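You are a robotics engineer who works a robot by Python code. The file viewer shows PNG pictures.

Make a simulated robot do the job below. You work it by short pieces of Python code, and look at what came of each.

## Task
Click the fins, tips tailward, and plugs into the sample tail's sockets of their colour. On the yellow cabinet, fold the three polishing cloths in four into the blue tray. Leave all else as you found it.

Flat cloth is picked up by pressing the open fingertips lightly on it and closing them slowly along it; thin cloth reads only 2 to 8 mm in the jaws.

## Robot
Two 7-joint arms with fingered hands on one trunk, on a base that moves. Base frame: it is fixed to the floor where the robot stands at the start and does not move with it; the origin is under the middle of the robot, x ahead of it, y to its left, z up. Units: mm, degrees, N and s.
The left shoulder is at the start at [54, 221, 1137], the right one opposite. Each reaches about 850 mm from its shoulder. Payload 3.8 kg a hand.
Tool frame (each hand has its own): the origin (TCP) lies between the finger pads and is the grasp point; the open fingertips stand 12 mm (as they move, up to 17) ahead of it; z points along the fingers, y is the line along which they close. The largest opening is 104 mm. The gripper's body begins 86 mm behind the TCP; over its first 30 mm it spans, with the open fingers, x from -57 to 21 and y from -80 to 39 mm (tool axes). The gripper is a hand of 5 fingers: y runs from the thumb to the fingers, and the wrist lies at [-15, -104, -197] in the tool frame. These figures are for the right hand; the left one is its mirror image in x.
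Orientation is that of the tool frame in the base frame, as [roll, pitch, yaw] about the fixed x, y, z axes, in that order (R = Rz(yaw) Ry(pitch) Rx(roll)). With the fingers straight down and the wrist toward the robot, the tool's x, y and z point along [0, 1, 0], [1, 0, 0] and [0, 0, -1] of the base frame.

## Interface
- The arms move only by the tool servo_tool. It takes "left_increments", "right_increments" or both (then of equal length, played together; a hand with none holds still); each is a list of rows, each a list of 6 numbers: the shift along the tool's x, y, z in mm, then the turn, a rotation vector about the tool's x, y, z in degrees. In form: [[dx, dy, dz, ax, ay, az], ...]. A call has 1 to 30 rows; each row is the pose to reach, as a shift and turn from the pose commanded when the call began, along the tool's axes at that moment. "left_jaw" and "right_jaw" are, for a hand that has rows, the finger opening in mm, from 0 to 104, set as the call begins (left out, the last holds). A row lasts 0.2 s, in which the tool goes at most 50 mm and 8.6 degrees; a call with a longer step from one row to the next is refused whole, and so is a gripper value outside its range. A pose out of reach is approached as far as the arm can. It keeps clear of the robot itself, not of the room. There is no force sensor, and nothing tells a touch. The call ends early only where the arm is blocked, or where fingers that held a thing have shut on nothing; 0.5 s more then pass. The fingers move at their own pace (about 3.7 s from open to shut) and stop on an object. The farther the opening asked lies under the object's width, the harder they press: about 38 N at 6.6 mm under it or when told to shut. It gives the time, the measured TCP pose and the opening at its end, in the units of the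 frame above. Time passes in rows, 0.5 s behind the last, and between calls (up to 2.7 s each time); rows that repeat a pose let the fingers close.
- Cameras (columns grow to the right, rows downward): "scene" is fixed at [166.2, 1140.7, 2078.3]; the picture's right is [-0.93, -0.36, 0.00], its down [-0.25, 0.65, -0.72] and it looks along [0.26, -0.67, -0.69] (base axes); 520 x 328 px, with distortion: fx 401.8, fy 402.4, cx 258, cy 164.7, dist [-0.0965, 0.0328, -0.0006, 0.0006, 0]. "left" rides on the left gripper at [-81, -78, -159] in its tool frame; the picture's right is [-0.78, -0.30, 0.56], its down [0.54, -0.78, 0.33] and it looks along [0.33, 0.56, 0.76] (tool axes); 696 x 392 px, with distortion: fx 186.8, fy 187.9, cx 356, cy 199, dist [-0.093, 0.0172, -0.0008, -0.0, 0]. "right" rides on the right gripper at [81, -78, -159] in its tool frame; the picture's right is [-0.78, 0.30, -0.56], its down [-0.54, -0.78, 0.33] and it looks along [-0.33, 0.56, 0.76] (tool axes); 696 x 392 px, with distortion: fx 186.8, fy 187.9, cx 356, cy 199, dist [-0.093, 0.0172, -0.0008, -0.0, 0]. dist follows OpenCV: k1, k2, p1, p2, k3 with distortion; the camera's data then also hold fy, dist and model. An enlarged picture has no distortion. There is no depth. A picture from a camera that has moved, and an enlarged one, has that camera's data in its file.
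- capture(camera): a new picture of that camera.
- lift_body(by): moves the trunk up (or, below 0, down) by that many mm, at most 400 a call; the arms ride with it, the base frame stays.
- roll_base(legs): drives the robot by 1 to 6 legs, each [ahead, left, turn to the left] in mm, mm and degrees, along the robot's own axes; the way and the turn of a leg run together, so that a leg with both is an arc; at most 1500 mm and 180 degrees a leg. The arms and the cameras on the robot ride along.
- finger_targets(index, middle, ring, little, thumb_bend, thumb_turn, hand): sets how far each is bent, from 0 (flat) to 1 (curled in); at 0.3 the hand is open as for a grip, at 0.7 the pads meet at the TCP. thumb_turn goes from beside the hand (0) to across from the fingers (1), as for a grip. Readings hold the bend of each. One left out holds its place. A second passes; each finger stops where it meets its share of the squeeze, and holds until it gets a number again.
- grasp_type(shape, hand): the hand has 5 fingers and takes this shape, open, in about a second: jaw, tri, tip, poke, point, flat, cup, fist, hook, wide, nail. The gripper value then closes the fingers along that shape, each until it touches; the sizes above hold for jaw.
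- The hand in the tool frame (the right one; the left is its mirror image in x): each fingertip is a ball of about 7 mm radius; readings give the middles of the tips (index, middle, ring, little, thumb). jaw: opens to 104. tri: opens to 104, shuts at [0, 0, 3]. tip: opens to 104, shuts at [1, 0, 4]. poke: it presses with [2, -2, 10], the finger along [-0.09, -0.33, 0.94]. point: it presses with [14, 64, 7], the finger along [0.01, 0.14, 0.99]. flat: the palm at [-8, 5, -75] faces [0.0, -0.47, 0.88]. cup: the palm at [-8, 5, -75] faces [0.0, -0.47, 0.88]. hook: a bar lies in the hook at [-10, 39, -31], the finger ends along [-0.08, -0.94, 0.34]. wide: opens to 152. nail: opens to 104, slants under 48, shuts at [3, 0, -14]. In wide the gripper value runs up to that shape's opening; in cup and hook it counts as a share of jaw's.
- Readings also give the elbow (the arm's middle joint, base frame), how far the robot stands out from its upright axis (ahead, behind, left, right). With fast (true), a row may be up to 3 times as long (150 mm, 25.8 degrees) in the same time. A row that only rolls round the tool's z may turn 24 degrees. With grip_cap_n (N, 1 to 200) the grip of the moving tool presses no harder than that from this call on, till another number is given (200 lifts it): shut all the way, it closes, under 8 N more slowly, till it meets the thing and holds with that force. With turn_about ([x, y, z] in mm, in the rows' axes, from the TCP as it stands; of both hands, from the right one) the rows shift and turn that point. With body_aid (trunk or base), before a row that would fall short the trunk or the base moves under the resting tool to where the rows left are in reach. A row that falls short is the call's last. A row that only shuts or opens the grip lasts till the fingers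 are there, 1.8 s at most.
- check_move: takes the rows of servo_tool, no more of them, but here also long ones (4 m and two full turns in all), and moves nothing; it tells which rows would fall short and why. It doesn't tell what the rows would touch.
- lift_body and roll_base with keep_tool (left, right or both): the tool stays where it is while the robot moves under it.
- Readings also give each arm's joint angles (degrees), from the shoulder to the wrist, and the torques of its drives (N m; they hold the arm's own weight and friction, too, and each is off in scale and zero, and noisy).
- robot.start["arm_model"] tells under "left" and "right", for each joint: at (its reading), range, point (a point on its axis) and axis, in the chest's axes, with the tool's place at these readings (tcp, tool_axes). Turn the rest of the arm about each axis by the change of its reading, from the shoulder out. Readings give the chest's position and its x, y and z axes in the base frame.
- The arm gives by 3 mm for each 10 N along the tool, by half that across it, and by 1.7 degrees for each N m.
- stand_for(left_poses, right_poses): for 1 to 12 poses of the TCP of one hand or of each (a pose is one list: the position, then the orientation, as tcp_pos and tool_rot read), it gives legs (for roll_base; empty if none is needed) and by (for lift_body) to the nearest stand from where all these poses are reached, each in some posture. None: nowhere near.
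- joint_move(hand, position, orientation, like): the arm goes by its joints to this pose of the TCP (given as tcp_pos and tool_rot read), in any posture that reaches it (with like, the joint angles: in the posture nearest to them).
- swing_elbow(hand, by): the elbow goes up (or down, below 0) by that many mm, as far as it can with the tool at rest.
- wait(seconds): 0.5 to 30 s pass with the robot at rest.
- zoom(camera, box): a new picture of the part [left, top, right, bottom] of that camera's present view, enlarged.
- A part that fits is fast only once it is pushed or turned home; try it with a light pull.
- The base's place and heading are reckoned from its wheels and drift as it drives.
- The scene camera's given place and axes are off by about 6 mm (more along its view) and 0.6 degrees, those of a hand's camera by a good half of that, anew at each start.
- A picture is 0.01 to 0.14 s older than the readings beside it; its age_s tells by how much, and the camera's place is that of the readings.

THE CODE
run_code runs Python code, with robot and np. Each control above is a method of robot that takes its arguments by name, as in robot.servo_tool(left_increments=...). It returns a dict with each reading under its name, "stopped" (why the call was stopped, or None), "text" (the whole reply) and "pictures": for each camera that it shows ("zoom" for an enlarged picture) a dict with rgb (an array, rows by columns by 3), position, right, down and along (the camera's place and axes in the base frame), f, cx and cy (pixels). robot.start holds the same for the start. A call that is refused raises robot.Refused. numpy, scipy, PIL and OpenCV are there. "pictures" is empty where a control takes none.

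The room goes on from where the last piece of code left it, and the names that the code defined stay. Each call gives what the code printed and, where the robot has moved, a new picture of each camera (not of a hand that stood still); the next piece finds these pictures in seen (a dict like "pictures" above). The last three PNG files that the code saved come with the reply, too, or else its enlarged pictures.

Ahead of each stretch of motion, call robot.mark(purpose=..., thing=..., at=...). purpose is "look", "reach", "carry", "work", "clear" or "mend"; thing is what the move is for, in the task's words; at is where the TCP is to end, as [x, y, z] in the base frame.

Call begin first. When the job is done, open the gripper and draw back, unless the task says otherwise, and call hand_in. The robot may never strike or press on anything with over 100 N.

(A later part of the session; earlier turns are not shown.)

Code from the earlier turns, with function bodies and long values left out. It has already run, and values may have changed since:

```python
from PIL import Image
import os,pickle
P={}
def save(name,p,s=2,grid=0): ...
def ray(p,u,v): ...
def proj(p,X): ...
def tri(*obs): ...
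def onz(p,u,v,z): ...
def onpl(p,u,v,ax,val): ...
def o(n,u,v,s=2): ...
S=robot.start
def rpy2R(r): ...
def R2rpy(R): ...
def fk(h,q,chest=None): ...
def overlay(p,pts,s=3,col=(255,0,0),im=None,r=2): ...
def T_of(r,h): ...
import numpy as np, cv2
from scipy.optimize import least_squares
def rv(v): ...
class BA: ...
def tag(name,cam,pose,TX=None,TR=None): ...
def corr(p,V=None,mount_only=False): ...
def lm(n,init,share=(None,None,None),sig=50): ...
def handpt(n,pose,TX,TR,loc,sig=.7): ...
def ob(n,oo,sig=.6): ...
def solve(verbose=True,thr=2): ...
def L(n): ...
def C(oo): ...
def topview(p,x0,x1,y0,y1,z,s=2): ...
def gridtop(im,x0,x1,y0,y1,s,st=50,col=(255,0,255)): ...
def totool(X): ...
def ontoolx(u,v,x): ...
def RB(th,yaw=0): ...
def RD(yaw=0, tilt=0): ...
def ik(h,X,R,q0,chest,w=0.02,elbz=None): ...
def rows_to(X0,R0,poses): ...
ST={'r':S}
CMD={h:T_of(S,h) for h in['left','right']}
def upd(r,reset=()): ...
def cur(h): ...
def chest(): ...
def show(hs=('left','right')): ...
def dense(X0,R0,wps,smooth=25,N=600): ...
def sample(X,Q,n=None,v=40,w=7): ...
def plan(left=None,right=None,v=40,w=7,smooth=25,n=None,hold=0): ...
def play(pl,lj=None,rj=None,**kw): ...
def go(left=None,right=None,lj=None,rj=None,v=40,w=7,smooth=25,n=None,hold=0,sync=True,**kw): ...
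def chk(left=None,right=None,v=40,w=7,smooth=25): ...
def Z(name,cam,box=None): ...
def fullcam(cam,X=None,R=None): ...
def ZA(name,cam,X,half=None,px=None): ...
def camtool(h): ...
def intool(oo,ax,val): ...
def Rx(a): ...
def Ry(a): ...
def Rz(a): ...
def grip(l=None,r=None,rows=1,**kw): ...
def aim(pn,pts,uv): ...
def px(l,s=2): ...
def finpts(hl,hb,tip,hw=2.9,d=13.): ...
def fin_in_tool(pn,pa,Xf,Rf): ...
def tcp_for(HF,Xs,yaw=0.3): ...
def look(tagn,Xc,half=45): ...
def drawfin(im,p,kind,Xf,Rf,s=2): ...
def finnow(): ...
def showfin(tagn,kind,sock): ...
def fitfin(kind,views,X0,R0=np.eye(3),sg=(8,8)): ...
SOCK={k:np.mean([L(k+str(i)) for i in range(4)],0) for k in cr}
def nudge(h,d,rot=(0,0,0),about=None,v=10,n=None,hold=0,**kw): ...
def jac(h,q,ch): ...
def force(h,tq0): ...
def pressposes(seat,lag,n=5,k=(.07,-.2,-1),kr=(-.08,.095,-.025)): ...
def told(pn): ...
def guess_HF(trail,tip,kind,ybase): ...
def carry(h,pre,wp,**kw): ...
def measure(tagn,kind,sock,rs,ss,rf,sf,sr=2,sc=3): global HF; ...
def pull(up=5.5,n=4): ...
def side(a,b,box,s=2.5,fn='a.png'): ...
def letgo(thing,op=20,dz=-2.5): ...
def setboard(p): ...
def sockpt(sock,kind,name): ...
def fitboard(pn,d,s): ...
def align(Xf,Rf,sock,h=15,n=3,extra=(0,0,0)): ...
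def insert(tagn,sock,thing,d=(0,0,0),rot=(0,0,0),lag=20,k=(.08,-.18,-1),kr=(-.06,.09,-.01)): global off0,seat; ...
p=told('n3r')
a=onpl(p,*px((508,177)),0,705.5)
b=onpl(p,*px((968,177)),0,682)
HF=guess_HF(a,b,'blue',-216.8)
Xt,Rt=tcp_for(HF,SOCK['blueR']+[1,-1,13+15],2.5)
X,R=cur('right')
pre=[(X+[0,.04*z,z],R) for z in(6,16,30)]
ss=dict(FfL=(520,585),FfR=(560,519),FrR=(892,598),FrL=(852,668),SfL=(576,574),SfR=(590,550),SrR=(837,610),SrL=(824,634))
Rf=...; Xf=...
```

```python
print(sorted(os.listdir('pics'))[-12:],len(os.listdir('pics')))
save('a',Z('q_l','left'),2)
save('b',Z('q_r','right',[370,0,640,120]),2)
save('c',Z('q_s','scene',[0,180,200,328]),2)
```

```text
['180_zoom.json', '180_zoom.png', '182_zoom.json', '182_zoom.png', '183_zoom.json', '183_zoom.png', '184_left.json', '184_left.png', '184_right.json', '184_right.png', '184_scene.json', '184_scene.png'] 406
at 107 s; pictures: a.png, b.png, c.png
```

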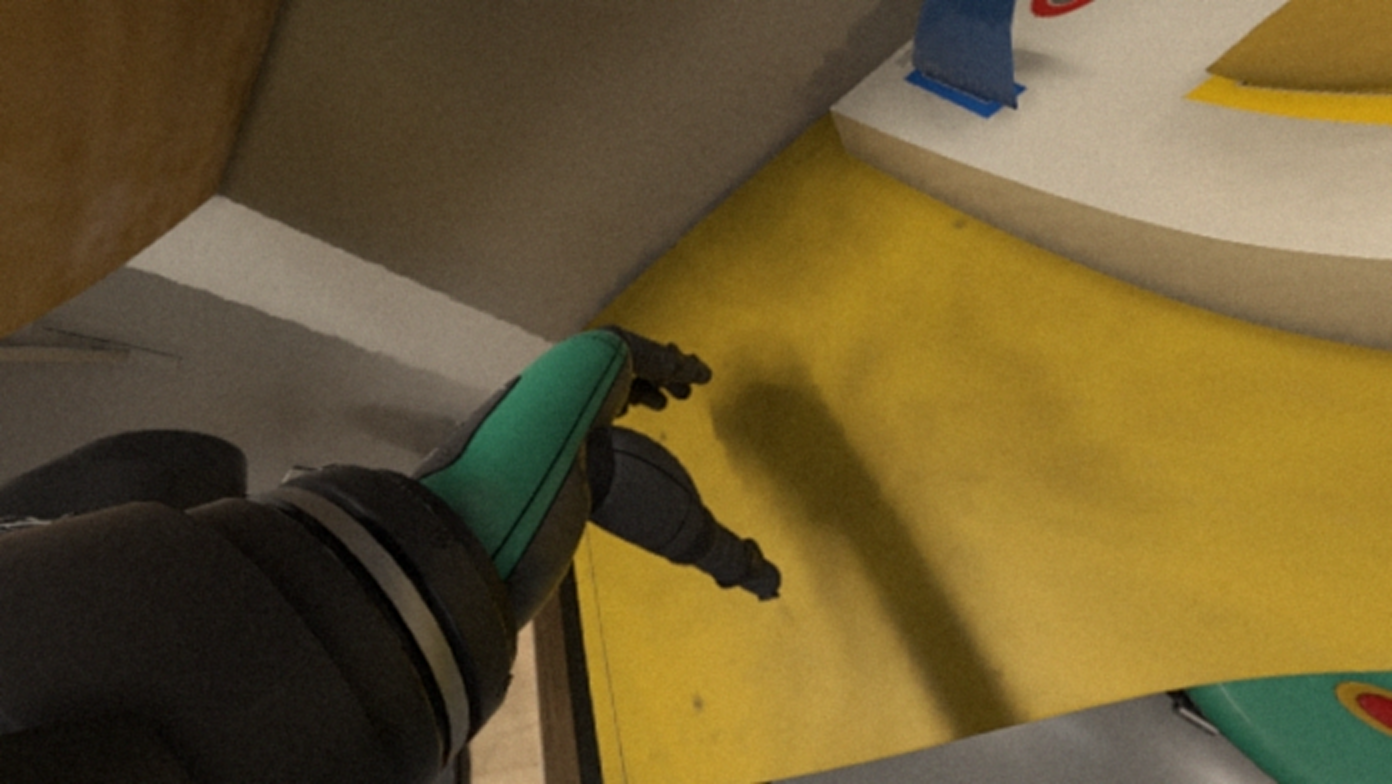

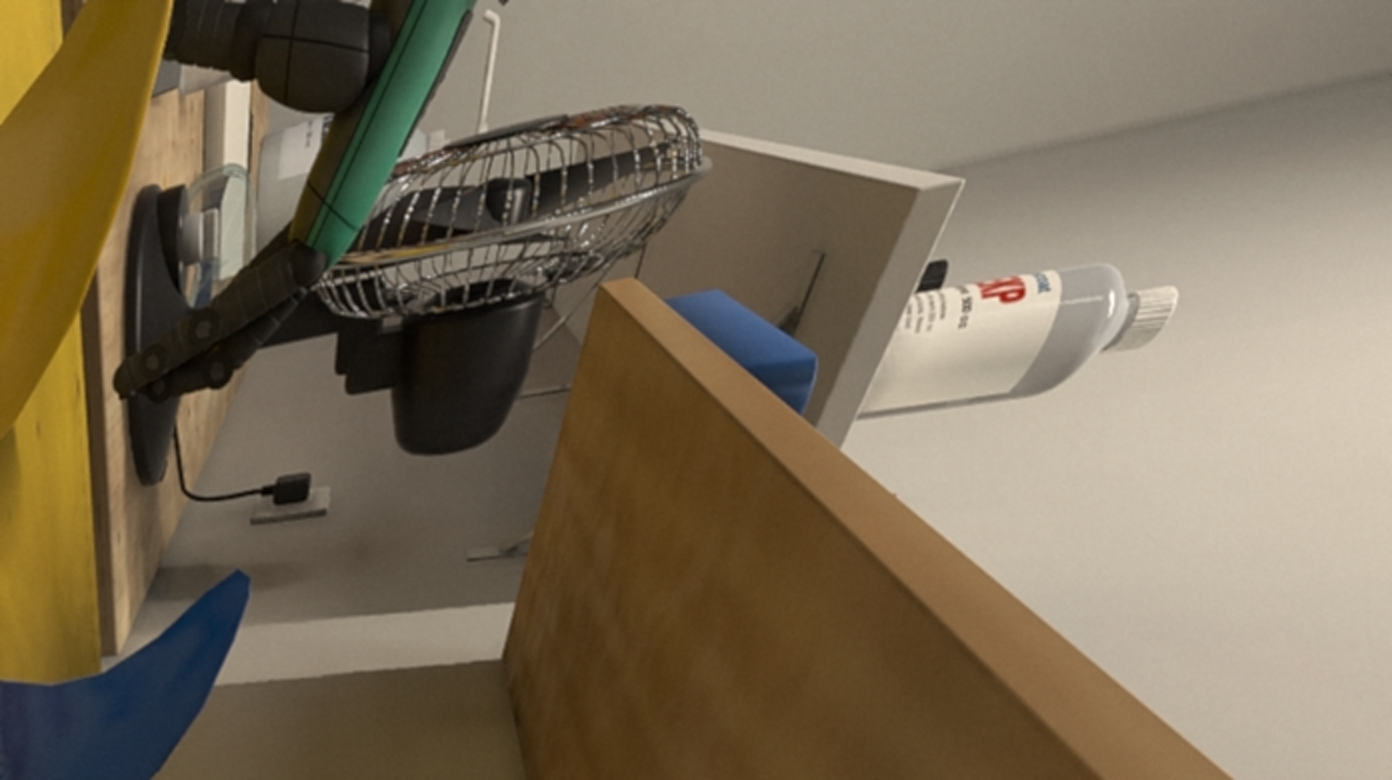

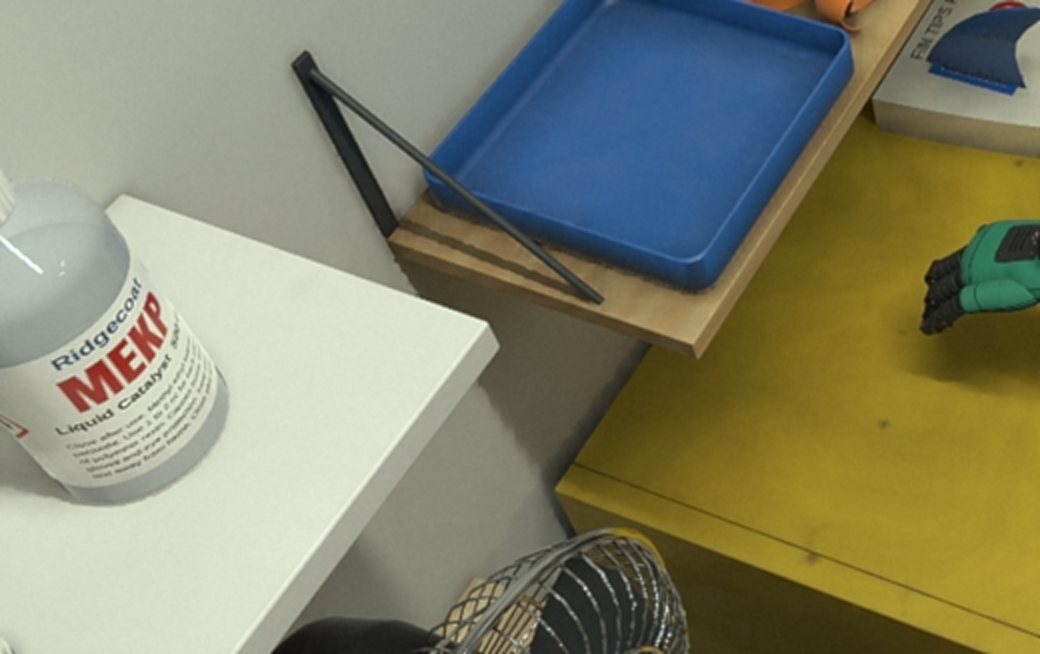

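```python
import json,glob
print('white corner',tri(C(o('q_r',964,180)),C(o('q_s',488,323))))
print('fan top',tri(C(o('q_r',708,165)),C(o('q_s',520,580))))
print('cab far left',tri(C(o('q_r',101,672)),C(o('q_s',556,488))))
print('tray near left',tri(C(o('q_r',718,291)),C(o('q_s',700,262))))
fl=sorted(glob.glob('pics/*_right.json'));print(len(fl),open(fl[-1]).read()[:600])
def loadpic(fn,cam,name):
    j=json.load(open(fn));p=dict(S['pictures'][cam]);p.update({k:np.array(j[k]) for k in('position','right','down','along')});p['rgb']=np.array(Image.open(fn.replace('.json','.png')).convert('RGB'));P[name]=p;tag(name,cam,None);return p
for f in fl: 
    j=json.load(open(f));print(f[5:8],np.round(j['position']),end='; ')
```

```text
white corner (array([ 613.3,  837. , 1409.1]), [1.6, 1.6])
fan top (array([ 587.9,  900.4, 1288.9]), [2.4, 2.4])
cab far left (array([816.2, 709.8, 901.1]), [0.1, 0.1])
tray near left (array([ 619.3,  693.3, 1266.3]), [0.6, 0.6])
38 {"position": [491.4, -62.0, 1080.5], "right": [0.1957, 0.3247, 0.9253], "down": [0.6786, -0.7261, 0.1112], "along": [0.708, 0.6061, -0.3625], "f": 186.8, "cx": 356.0, "cy": 199.0, "fy": 187.9, "dist": [-0.093, 0.0172, -0.0008, -0.0, 0], "model": "radial", "age_s": 0.089}
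000 [ 340.  -27. 1269.]; 001 [ 340.  -27. 1269.]; 014 [ 340.  -27. 1269.]; 019 [ 340.  -27. 1269.]; 022 [ 396.  -27. 1418.]; 032 [ 396.  -27. 1418.]; 037 [ 522. -124. 1460.]; 042 [ 581. -121. 1389.]; 048 [ 581. -120. 1422.]; 052 [ 346.  -16. 1097.]; 056 [ 348.  -12. 1086.]; 060 [ 347.  -13. 1068.]; 064 [ 349.  -14. 1068.]; 068 [ 348.  -12. 1073.]; 072 [ 350.  -10. 1071.]; 076 [ 351.  -12. 1072.]; 081 [ 351.  -12. 1074.]; 086 [ 505. -179. 1461.]; 092 [ 568. -160. 1391.]; 094 [ 568. -160. 1391.]; 098 [ 482.  177. 1103.]; 102 [ 486.  167. 1087.]; 106 [ 483.  167. 1073.]; 110 [ 485.  167. 1072.]; 114 [ 486.  166. 1076.]; 119 [ 515. -203. 1466.]; 123 [ 574. -200. 1391.]; 127 [ 260.   60. 1100.]; 131 [ 259.   49. 1083.]; 139 [ 263.   49. 1072.]; 146 [ 583. -241. 1397.]; 150 [ 356.  125. 1100.]; 154 [ 354.  120. 1088.]; 162 [ 355.  121. 1078.]; 168 [ 569. -290. 1390.]; 172 [ 490.  -60. 1104.]; 176 [ 491.  -63. 1093.]; 184 [ 491.  -62. 1080.];
at 107 s; pictures: none, as the robot has not moved
```

```python
a=loadpic('pics/139_right.json','right','w1');b=loadpic('pics/060_right.json','right','w2')
Image.fromarray(np.vstack([cv2.resize(p['rgb'][0:160,170:560],None,fx=3.5,fy=3.5,interpolation=cv2.INTER_CUBIC) for p in(a,b)])).save('a.png')
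pa=corr('w1');pb=corr('w2')
im=None
pts=[[x,y,z] for x in(0,100,200,300,400) for y in(840,) for z in(900,)]+[[250,840,z] for z in range(0,901,100)]
Image.fromarray(np.vstack([overlay(p,pts,2) for p in(pa,pb)])).save('b.png')
```

```text
at 107 s; pictures: a.png, b.png
```

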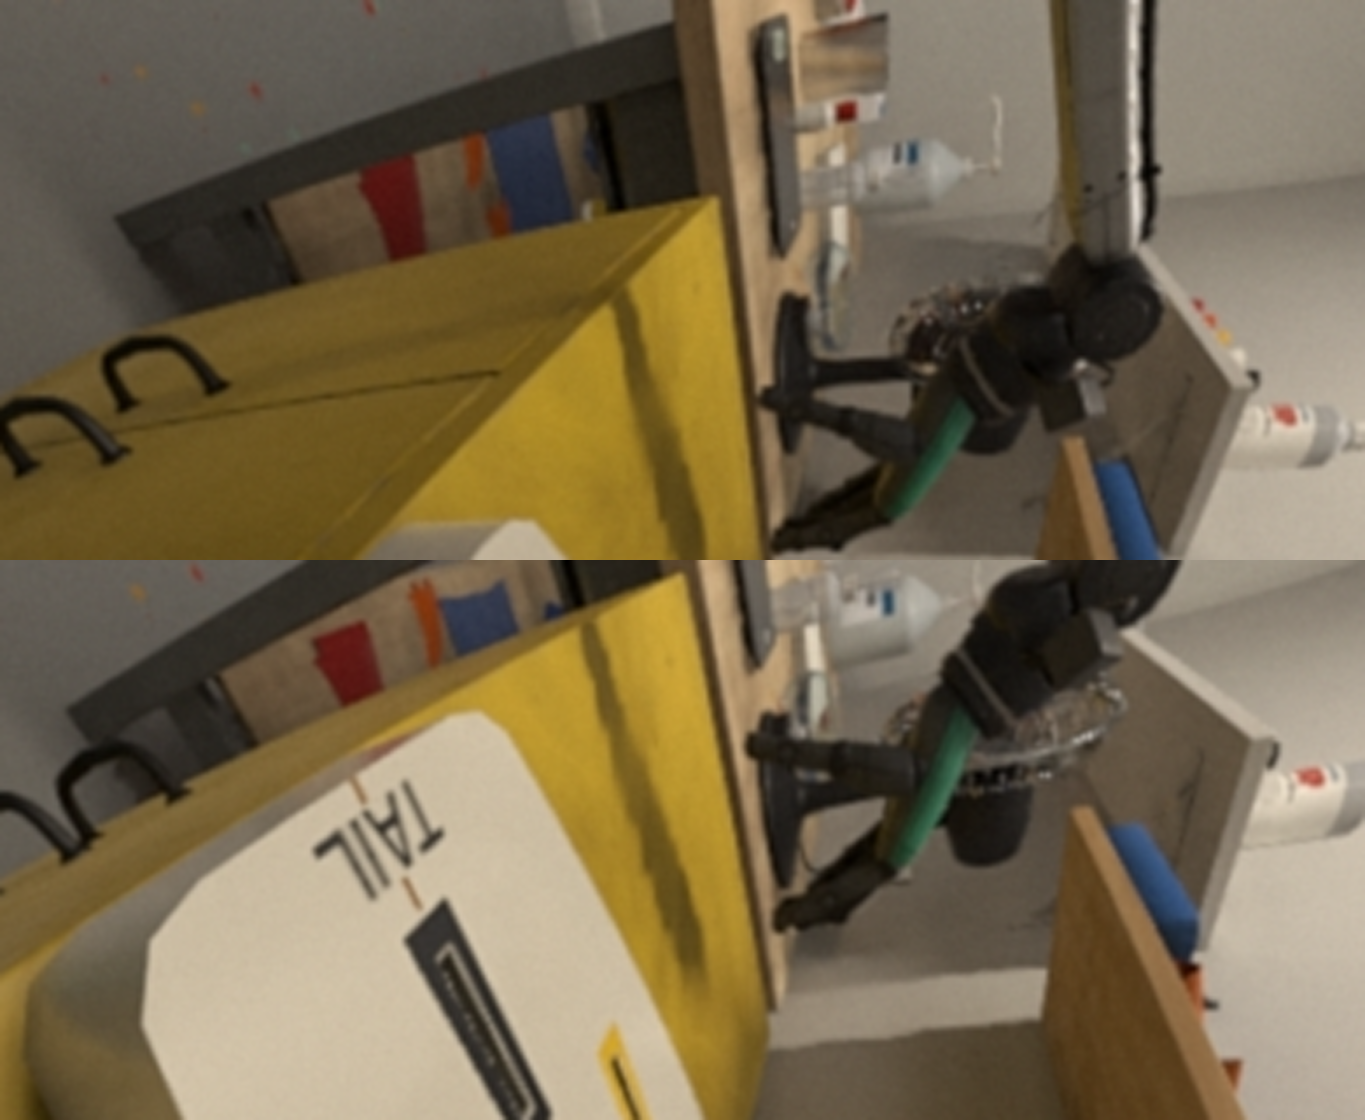

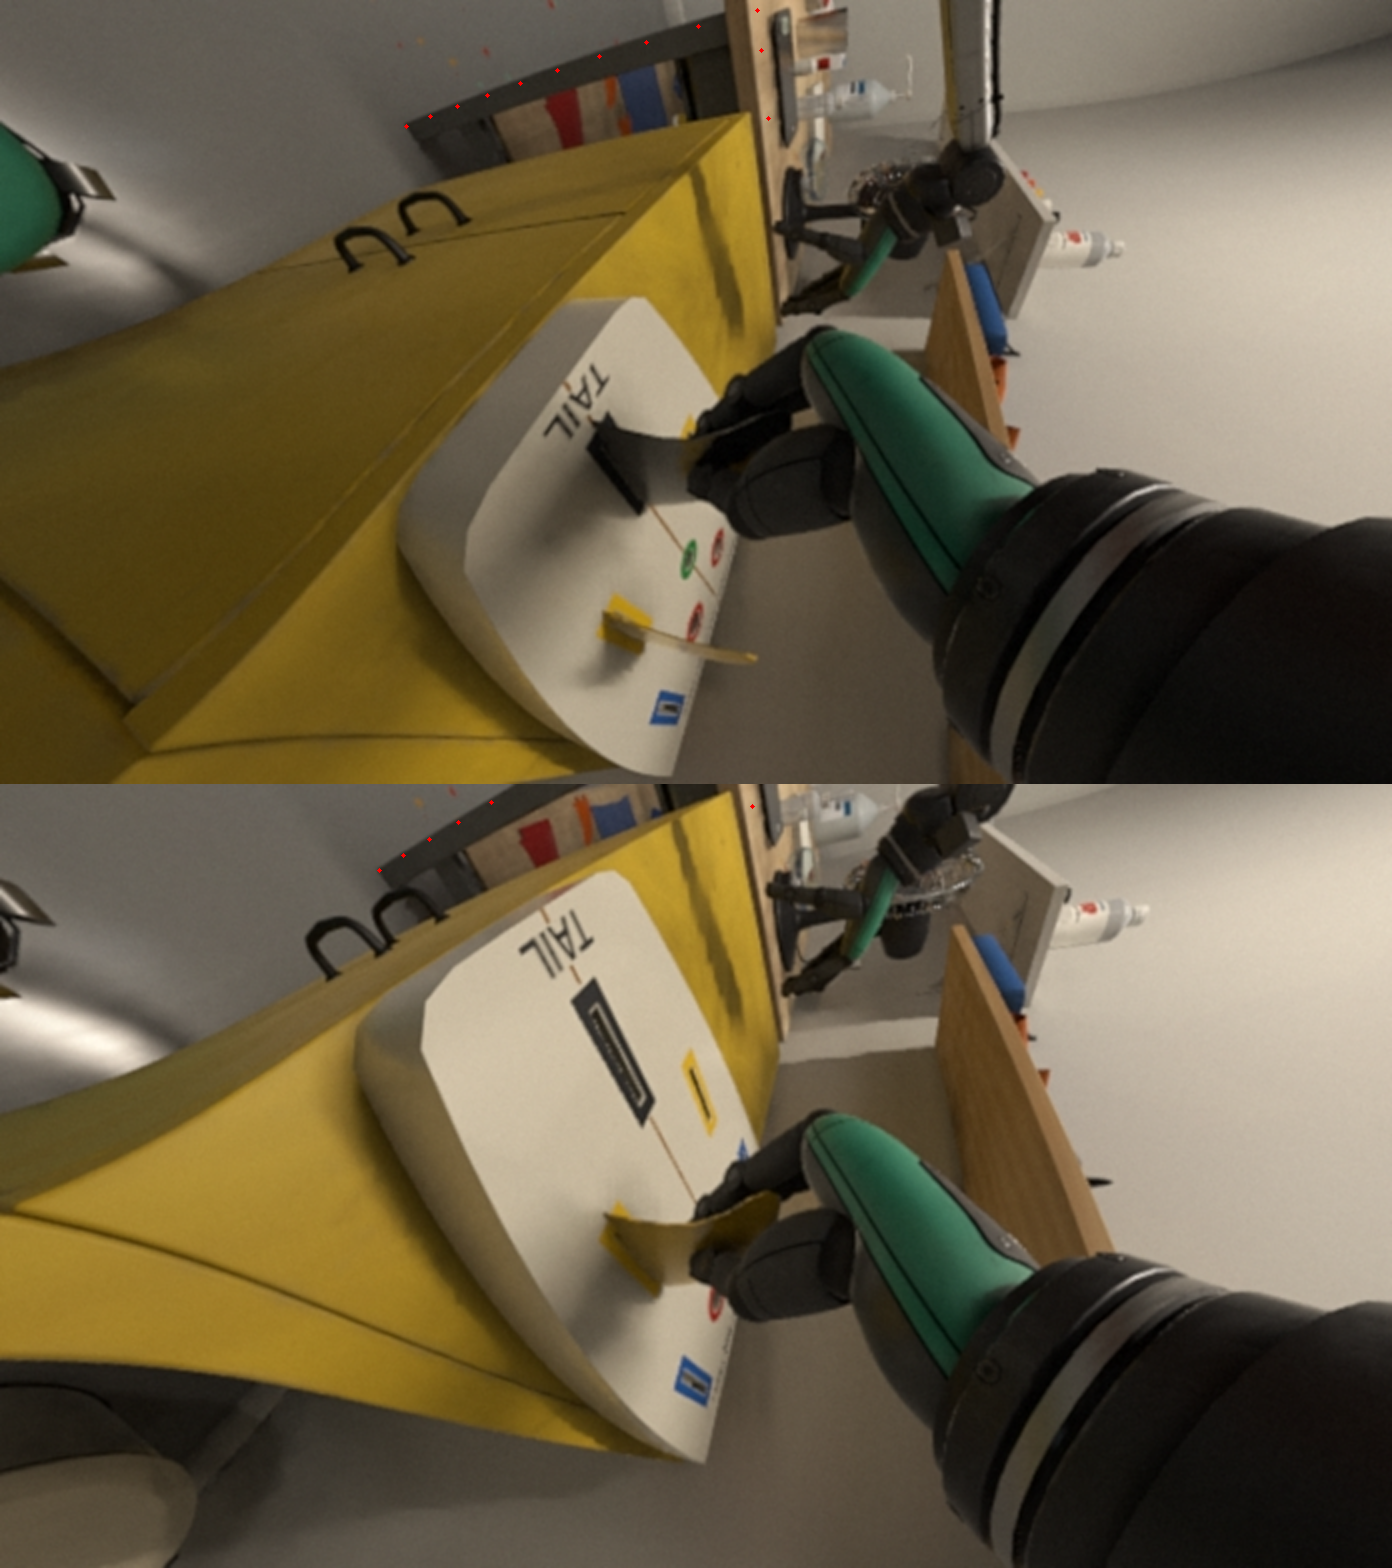

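```python
letgo('blue fin',dz=-3)
X,R=cur('right')
robot.mark(purpose='reach',thing='red plug',at=[642,-191,1273])
Rp=RD(0,4)
go(right=[(X-92*R[:,2],R),([505,-50,1185],RB(58,-25)),([510,-140,1320],RD(20,10)),([610,-188,1340],Rp),([642,-191,1303],Rp)],smooth=18,rj=None)
show(['right'])
look('p1',[642,-191,1275],50);save('a',P['p1r'],2);save('b',P['p1s'],3)
```

```text
t 112.3 stopped None base [53.7, -2.7, 0.0] chest [30.6, -0.2, 1295.1] [0.9997, 0.0006, -0.0234]
right [640.9, -191.9, 1301.0] [176.2, -0.3, 89.8] open 19.7 tri q [95.3, 40.8, -62.2, 86.2, 63.0, -89.7, 39.0] elb [307.1, -392.2, 1324.9] 
   cmd-meas [1.1 0.9 2. ] [-0.3 -0.2  0.2] tq [20.07, 0.61, 7.76, 0.58, -0.29, 0.66, 0.06]
at 112 s; pictures: scene, right, a.png, b.png
```

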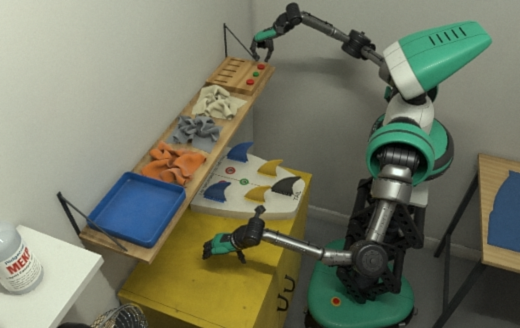

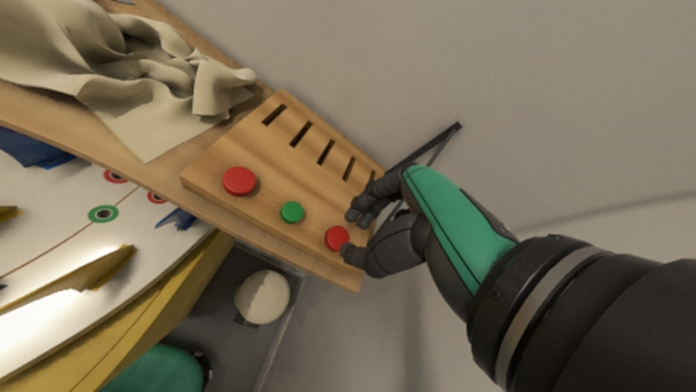

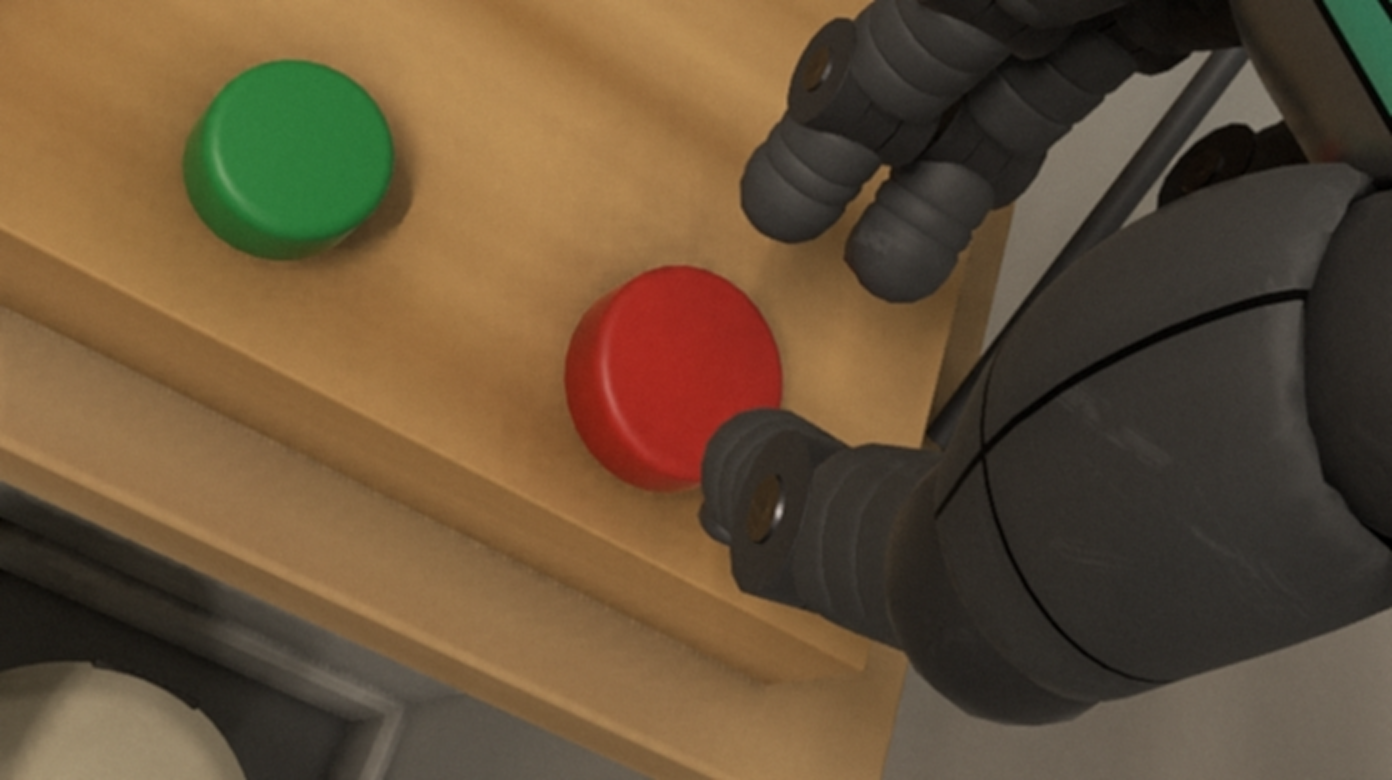

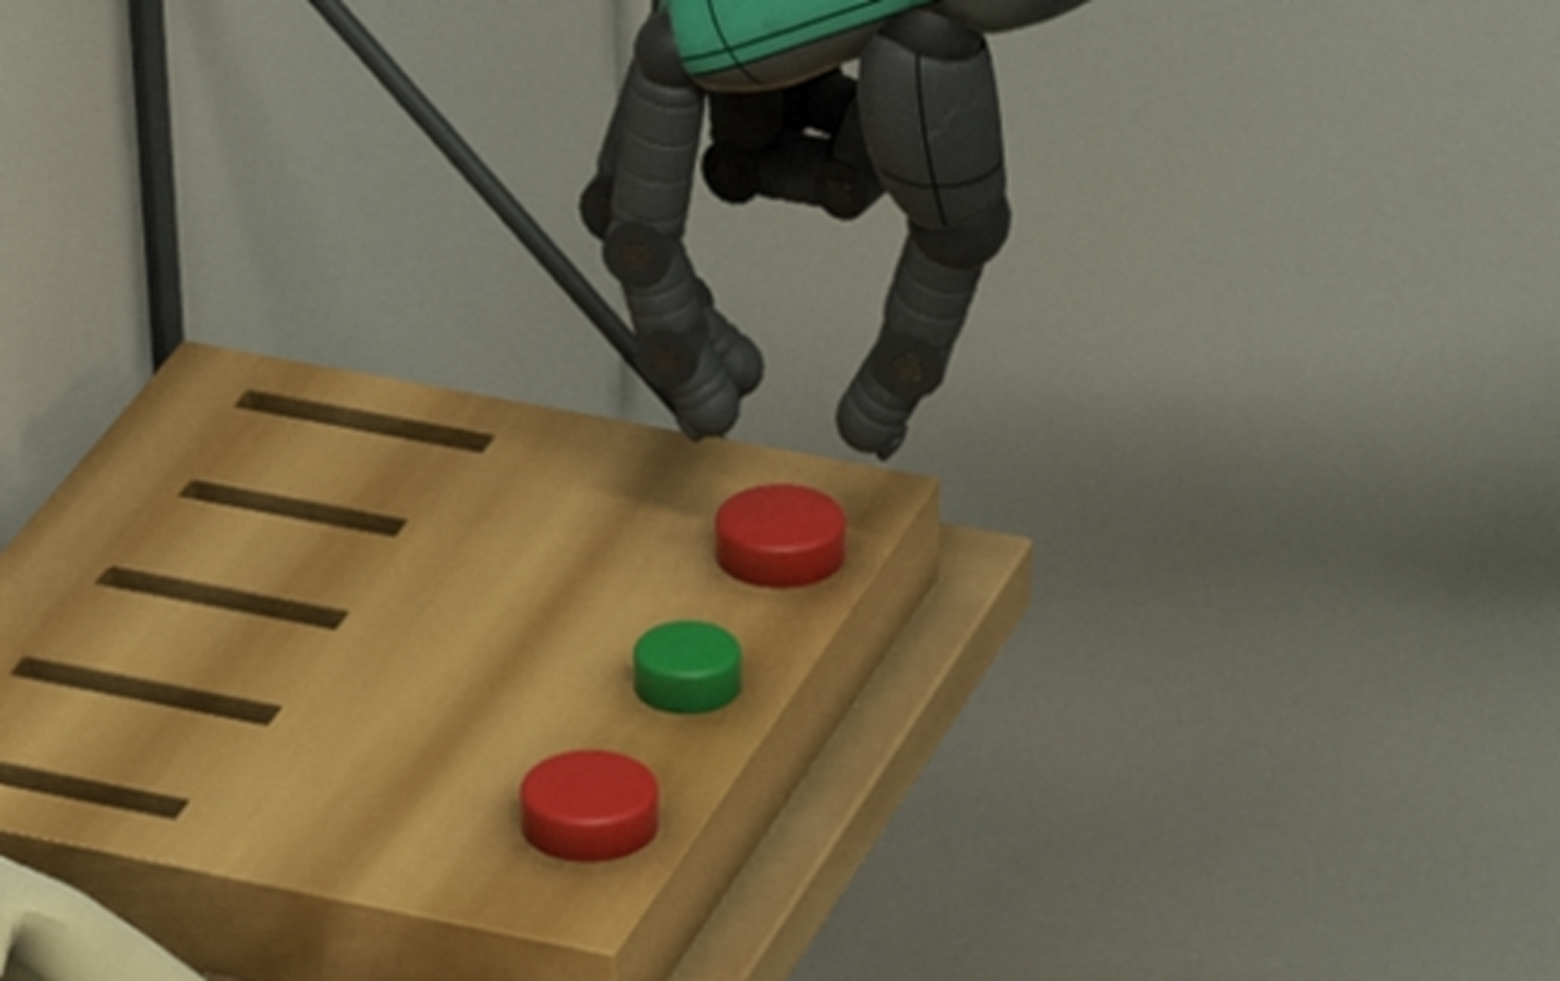

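```python
def cmask(rgb,col):
    a=cv2.GaussianBlur(rgb,(0,0),.7).astype(float)+1;r,g,b=a[...,0],a[...,1],a[...,2]
    return ((r/g>2.3)&(r>25)) if col=='red' else ((g/r>1.3)&(g/b>1.35)&(g>20))
def contour_near(p,col,X,excl=True):
    m=cmask(p['rgb'],col).astype(np.uint8);m=cv2.morphologyEx(m,cv2.MORPH_CLOSE,np.ones((3,3)))
    cs,_=cv2.findContours(m,cv2.RETR_EXTERNAL,cv2.CHAIN_APPROX_NONE);u=proj(p,X)
    cs=[c for c in cs if len(c)>25];c=max(cs,key=lambda c:cv2.pointPolygonTest(c,tuple(map(float,u)),True))
    return c[:,0,:].astype(float)
ang=np.linspace(0,2*np.pi,48,endpoint=False)
def cylpts(Xt,Rm,r,h,fil=1.2):
    L_=[(r-fil,0),(r-fil*.3,-fil*.3),(r,-fil),(r,-h+fil*.5),(r-fil*.5,-h)]
    return np.concatenate([np.c_[a*np.cos(ang),a*np.sin(ang),np.full(48,z)] for a,z in L_])@Rm.T+Xt
def hulld(q,pts):
    from scipy.spatial import ConvexHull
    E=ConvexHull(q).equations;return (pts@E[:,:2].T+E[:,2]).max(1)+.4
def fitcap(views,col,X0,r=None,h=None,tilt=False):
    cs=[contour_near(p,col,X0) for p in views]
    def f(x):
        Rm=rv(np.r_[x[5:7],0]) if tilt else np.eye(3)
        return np.r_[np.concatenate([hulld(proj(p,cylpts(x[:3],Rm,r or x[3],h or x[4])),c) for p,c in zip(views,cs)]),x[5:7]*.3,(x[3]-13)*.01,(x[4]-10)*.01]
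    s=least_squares(f,np.r_[X0,13,10,0,0],loss='soft_l1',f_scale=1);s=least_squares(f,s.x,loss='cauchy',f_scale=.7)
    print(col,'cap',s.x,'med res',np.median(np.abs(s.fun)).round(2));return s.x
pr=corr('p1r');ps=corr('p1s')
# shift the scene view so that its fingertips agree with the hand's own frame
X,R=cur('right');pr=told('p1r')
ft=[tri((pr,*px(a)),(ps,*px(b,3))) for a,b in[((793,189),(708,408)),((900,248),(733,366)),((760,470),(868,421))]];print([( (f[0]-X)@R,f[1]) for f in ft]);print(ST['r']['right_fingertips'])
tips_t=np.array([[9,17.2,3.9],[-9,17.2,3.9],[0,-17.7,2.7]])
print(proj(pr,tips_t@R.T+X)*2+.5)
ps2=aim('p1s',tips_t@R.T+X,px([(708,408),(733,366),(868,421)],3));print(ps2[1:])
cr_=fitcap([pr,ps2[0]],'red',[642,-191,1268]);cg_=fitcap([pr,ps2[0]],'green',[642,-131,1268])
print('rack',tri((pr,*px((865,668))),(ps2[0],*px((938,480),3))))
```

```text
[(array([ 8.74, 16.54,  4.05]), [1.0, 1.0]), (array([-7.45, 16.53,  2.06]), [0.9, 0.9]), (array([  0.42, -18.14,   3.01]), [1.1, 1.1])]
[[9.0, 16.5, 4.2], [-8.1, 17.8, 3.4], [-25.0, -8.0, -54.4], [-37.4, -7.9, -61.8], [0.7, -18.0, 3.4]]
[[789.07 189.26]
 [897.92 258.54]
 [761.69 476.88]]
(array([ 0.01, -0.03, -0.01,  0.18, -0.02,  0.07]), np.float64(1.0892593685700405))
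red cap [ 644.32 -190.85 1270.9    14.27   11.14    0.      0.  ] med res 0.45
green cap [ 645.06 -131.71 1269.5    11.69    9.84    0.      0.  ] med res 0.38
rack (array([ 622.2, -236.8, 1258.1]), [0.6, 0.6])
at 112 s; pictures: none, as the robot has not moved
```

```python
G=np.array([643.5,-191,1271.])
go(right=[(G+[0,0,14],Rp),(G,Rp)],rj=38,n=6,smooth=0);print(cur('right')[0]-G)
grip(r=0);show(['right']);print(ST['r']['right_fingertips'])
look('p2',[644,-191,1270],35);save('a',P['p2r'],2)
robot.mark(purpose='carry',thing='red plug',at=[669,103,960])
X,R=CMD['right'];play({'right':[(X+[0,0,z],R) for z in(5,14,24,30)]})
look('p3',[644,-191,1290],35);save('b',P['p3r'],2);save('c',P['p3s'],3);show(['right'])
```

```text
[ 0.1 -0.9  1.1]
t 115.7 stopped None base [53.7, -2.7, 0.0] chest [30.7, 0.2, 1294.4] [0.9997, 0.0007, -0.0235]
right [643.3, -191.1, 1272.1] [176.0, 0.1, 89.8] open 16.2 tri q [92.2, 42.2, -63.2, 88.8, 61.3, -87.2, 40.5] elb [305.1, -398.0, 1311.0] 
   cmd-meas [ 0.2  0.1 -1.1] [ 0.1 -0.   0.2] tq [19.82, 0.13, 7.3, 0.46, -0.32, 0.47, -0.02]
[[9.8, 13.5, 4.2], [-7.8, 16.3, 3.4], [-24.5, -6.6, -61.2], [-35.7, -7.6, -66.4], [-0.5, -19.7, 2.8]]
t 116.9 stopped None base [53.7, -2.7, 0.0] chest [31.0, 0.0, 1294.4] [0.9997, 0.0006, -0.0238]
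right [644.0, -191.1, 1302.1] [176.0, 0.1, 89.8] open 16.2 tri q [95.3, 40.0, -62.0, 85.4, 62.2, -89.9, 38.6] elb [310.0, -389.1, 1323.9] 
   cmd-meas [-0.5  0.1 -1.1] [ 0.1 -0.   0.2] tq [20.71, -0.28, 7.6, 0.84, -0.3, 0.61, 0.02]
at 117 s; pictures: scene, right, a.png, b.png, c.png
```

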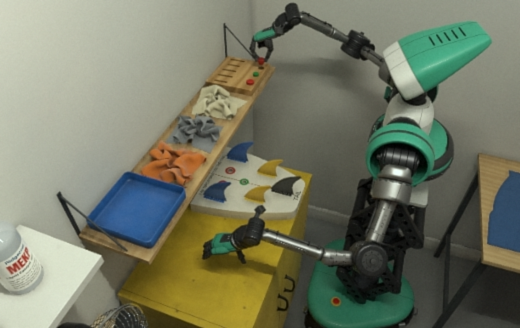

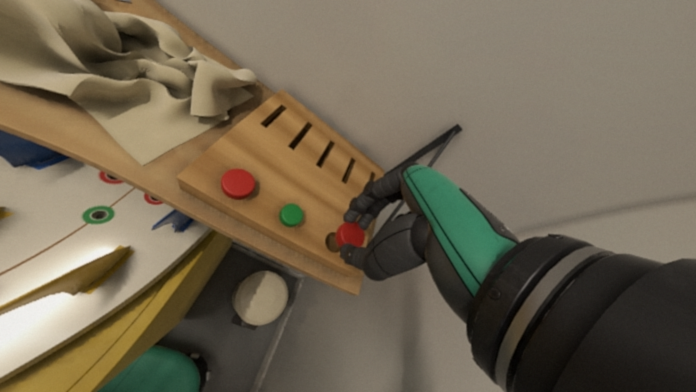

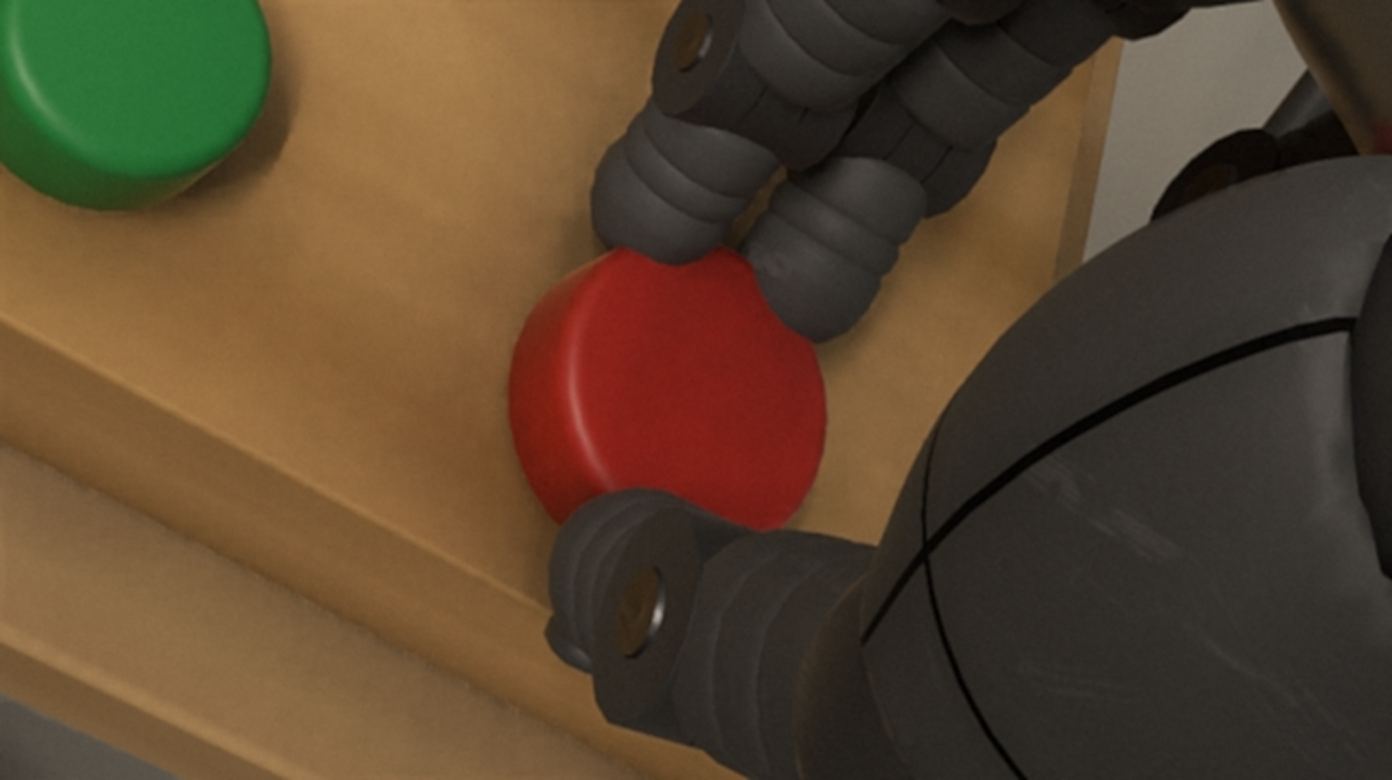

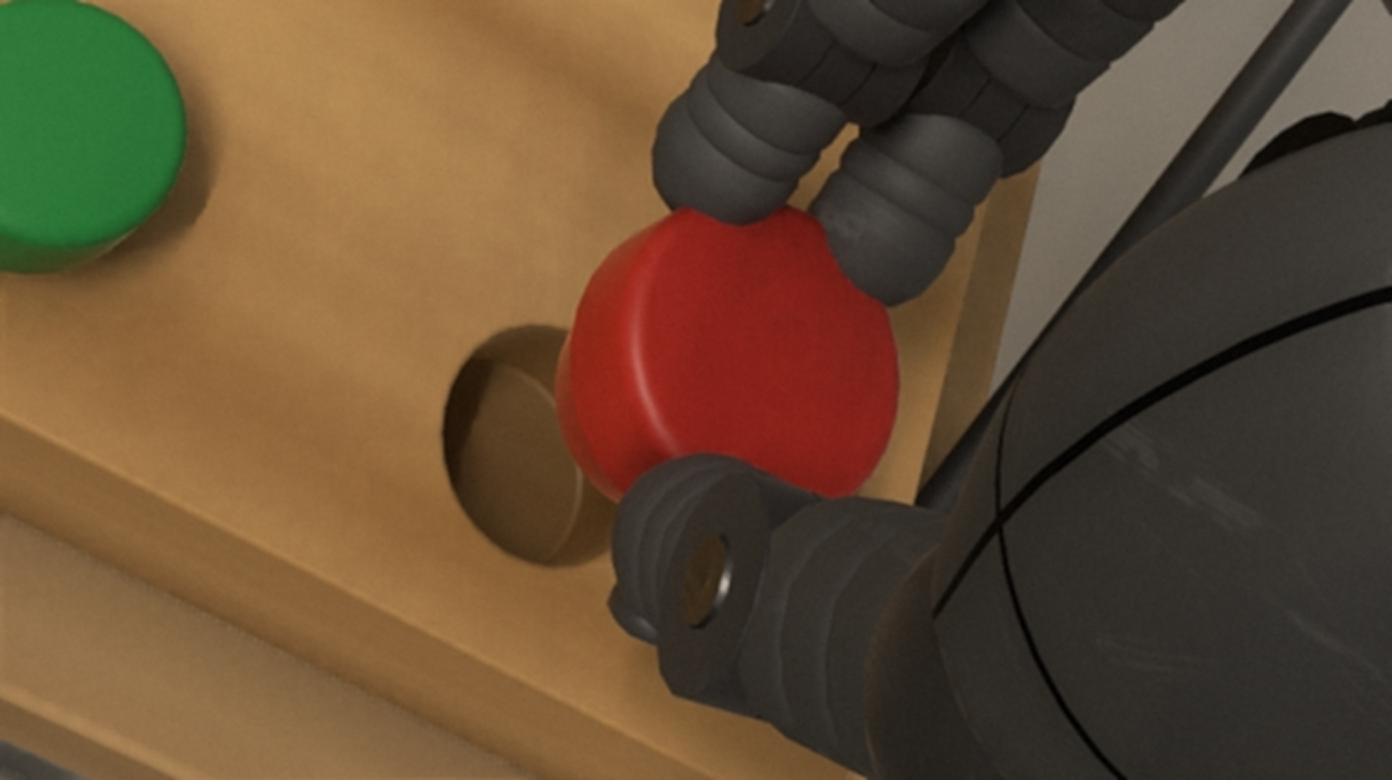

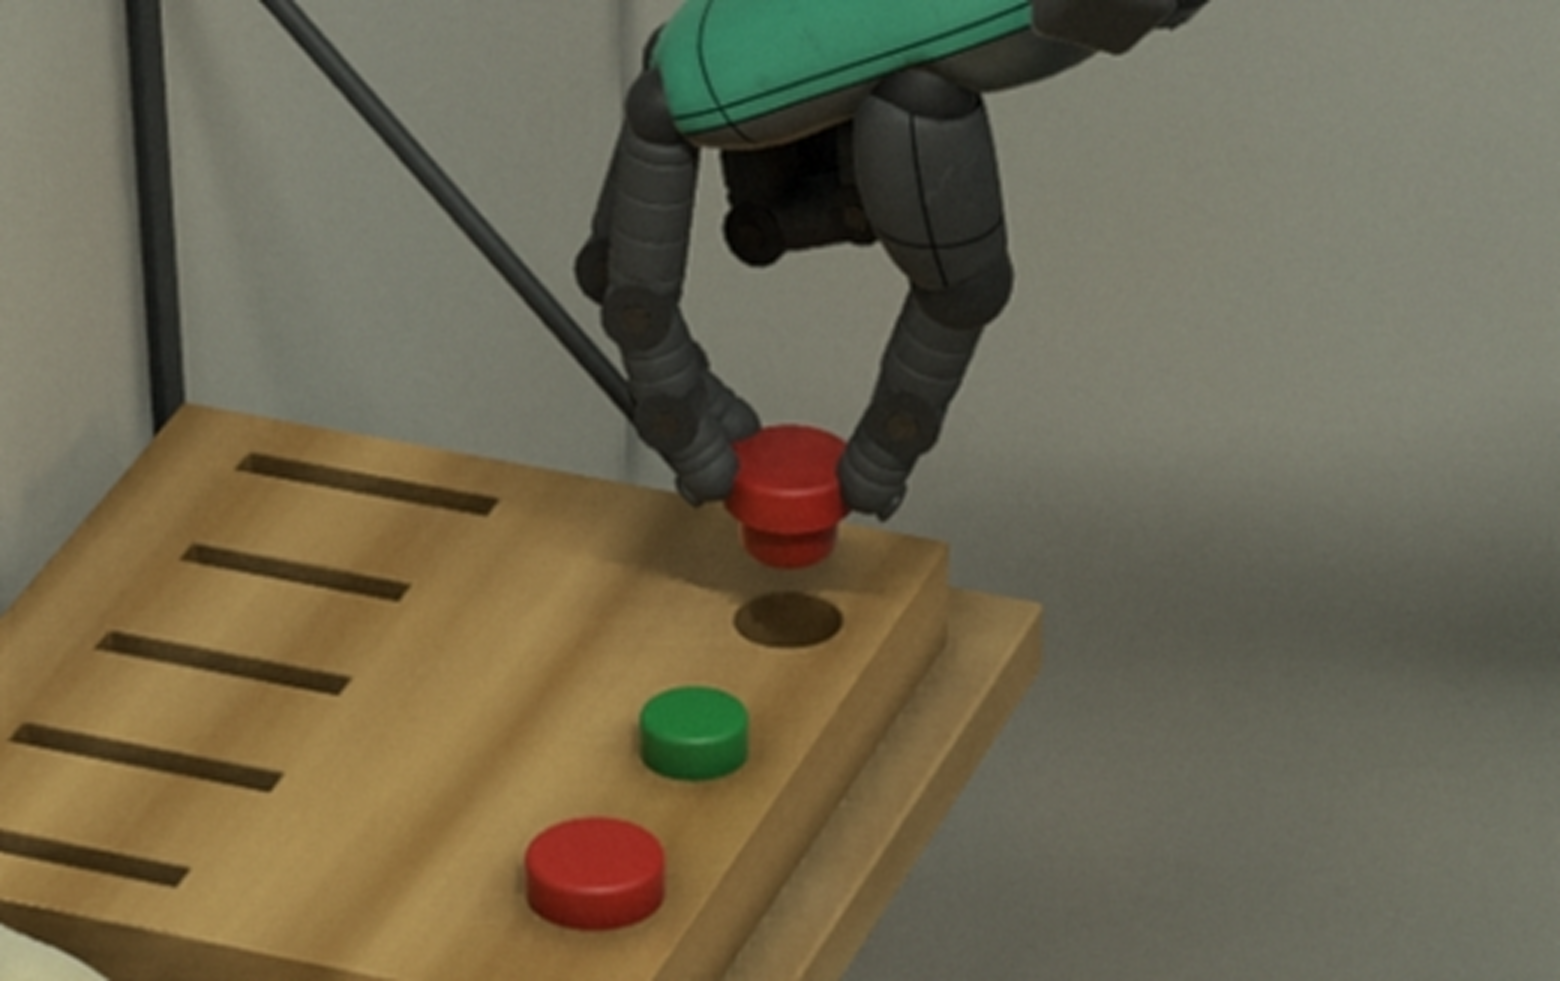

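```python
PLUG={'red':(14.4,10.3),'green':(11.6,7.4)}
def fitplug(views,col,X0,R0=np.eye(3),free=False):
    cs=[contour_near(p,col,X0-[0,0,4]) for p in views];rc,rs=PLUG[col]
    def f(x):
        Rm=rv(np.r_[x[3:5],0])@R0;out=[]
        for p,c in zip(views,cs):
            d1=hulld(proj(p,cylpts(x[:3],Rm,rc,10.2)),c);d2=hulld(proj(p,cylpts(x[:3]-9*Rm[:,2],Rm,rs+x[5],13+x[6],.8)),c);out.append(np.minimum(d1,d2)*(1 if p['cam']=='scene' else .6))
        return np.r_[np.concatenate(out),x[3:5]*.2,x[5:7]*(.05 if free else 30)]
    s=least_squares(f,np.r_[X0,0,0,0,0],loss='soft_l1',f_scale=.7);s=least_squares(f,s.x,loss='cauchy',f_scale=.5)
    print(col,'plug',s.x,'med res',np.median(np.abs(s.fun)).round(2));return s.x[:3],rv(np.r_[s.x[3:5],0])@R0
X,R=cur('right');pr=told('p3r')
ps3=aim('p3s',[[645.06,-131.71,1269.8],[622.2,-236.8,1258.5]],px([(694,718),(948,543)],3));print(ps3[1:])
Xp,Rpl=fitplug([pr,ps3[0]],'red',np.array([644,-191,1299.]),free=True)
HP=(R.T@(Xp-X),R.T@Rpl);print(HP[0])
go(right=[([600,-191,1312],R),([540,-191,1305],R)],smooth=10)
r=upd(robot.roll_base(legs=[[-4,290,0]],keep_tool='left'),['left','right']);show()
```

```text
(array([ 0.03, -0.06,  0.02,  0.28, -0.27,  0.35]), np.float64(1.1364679083349074))
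red plug [ 643.71 -190.81 1301.18   -3.01   -0.7    -0.99    0.2 ] med res 0.78
[ 0.29 -0.35  0.9 ]
t 124.7 stopped None base [49.5, 291.2, -0.1] chest [26.3, 291.8, 1294.4] [0.9997, 0.0008, -0.0237]
left [511.4, 501.5, 978.9] [180.0, -0.1, 90.2] open 103.9 jaw q [11.8, 32.4, -16.5, 120.5, 19.4, -84.1, 28.9] elb [138.9, 661.9, 1052.0] 
   cmd-meas [0. 0. 0.] [0. 0. 0.] tq [8.81, 5.09, 4.16, 5.19, -0.58, 0.51, 0.06]
right [535.1, 100.3, 1304.1] [175.9, 0.1, 89.8] open 16.5 tri q [93.7, 52.6, -57.8, 110.4, 68.7, -97.5, 49.9] elb [262.9, -145.9, 1318.0] 
   cmd-meas [0. 0. 0.] [0. 0. 0.] tq [16.3, 0.35, 7.42, -0.34, -0.38, 0.57, 0.04]
at 125 s; pictures: scene, right
```

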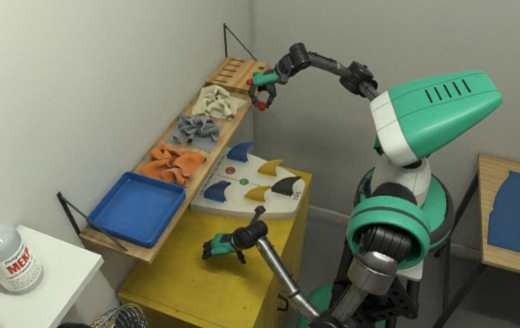

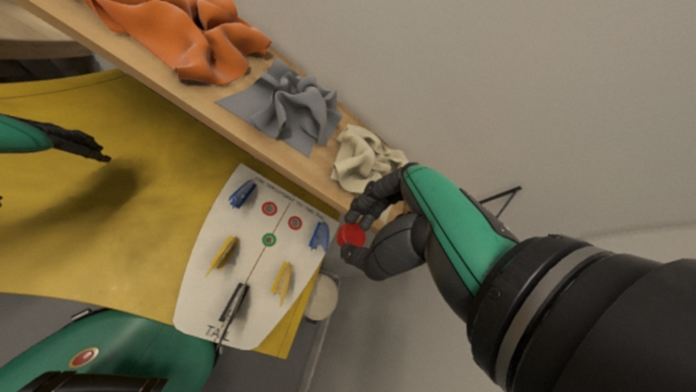

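```python
def ringcenter(p,col,X):
    c=contour_near(p,col,X);e=cv2.fitEllipse(c.astype(np.float32));return np.array(e[0])
Z('r2a','right',[170,150,360,350]);p=told('r2a')
for k,col in(('redL','red'),('redR','red'),('green','green')):
    u=ringcenter(p,col,SOCK[k]);print(k,onz(p,*u,947.4)-SOCK[k])
save('a',Z('c_or','right',[90,0,290,100]),2);save('b',Z('c_gr','right',[205,50,355,165]),2);save('c',Z('c_cr','right',[320,115,420,200]),2)
chk(right=[([520,110,1190],Rp),([555,112,1070],Rp),([625,108,1005],Rp),([668,103,982],Rp),([668,103,940],Rp)])
```

```text
redL [ 1.34 -0.63  0.  ]
redR [0.94 1.12 0.  ]
green [ 1.24 -0.63  0.  ]
12 rows: every row is in reach
at 125 s; pictures: scene, a.png, b.png, c.png
```

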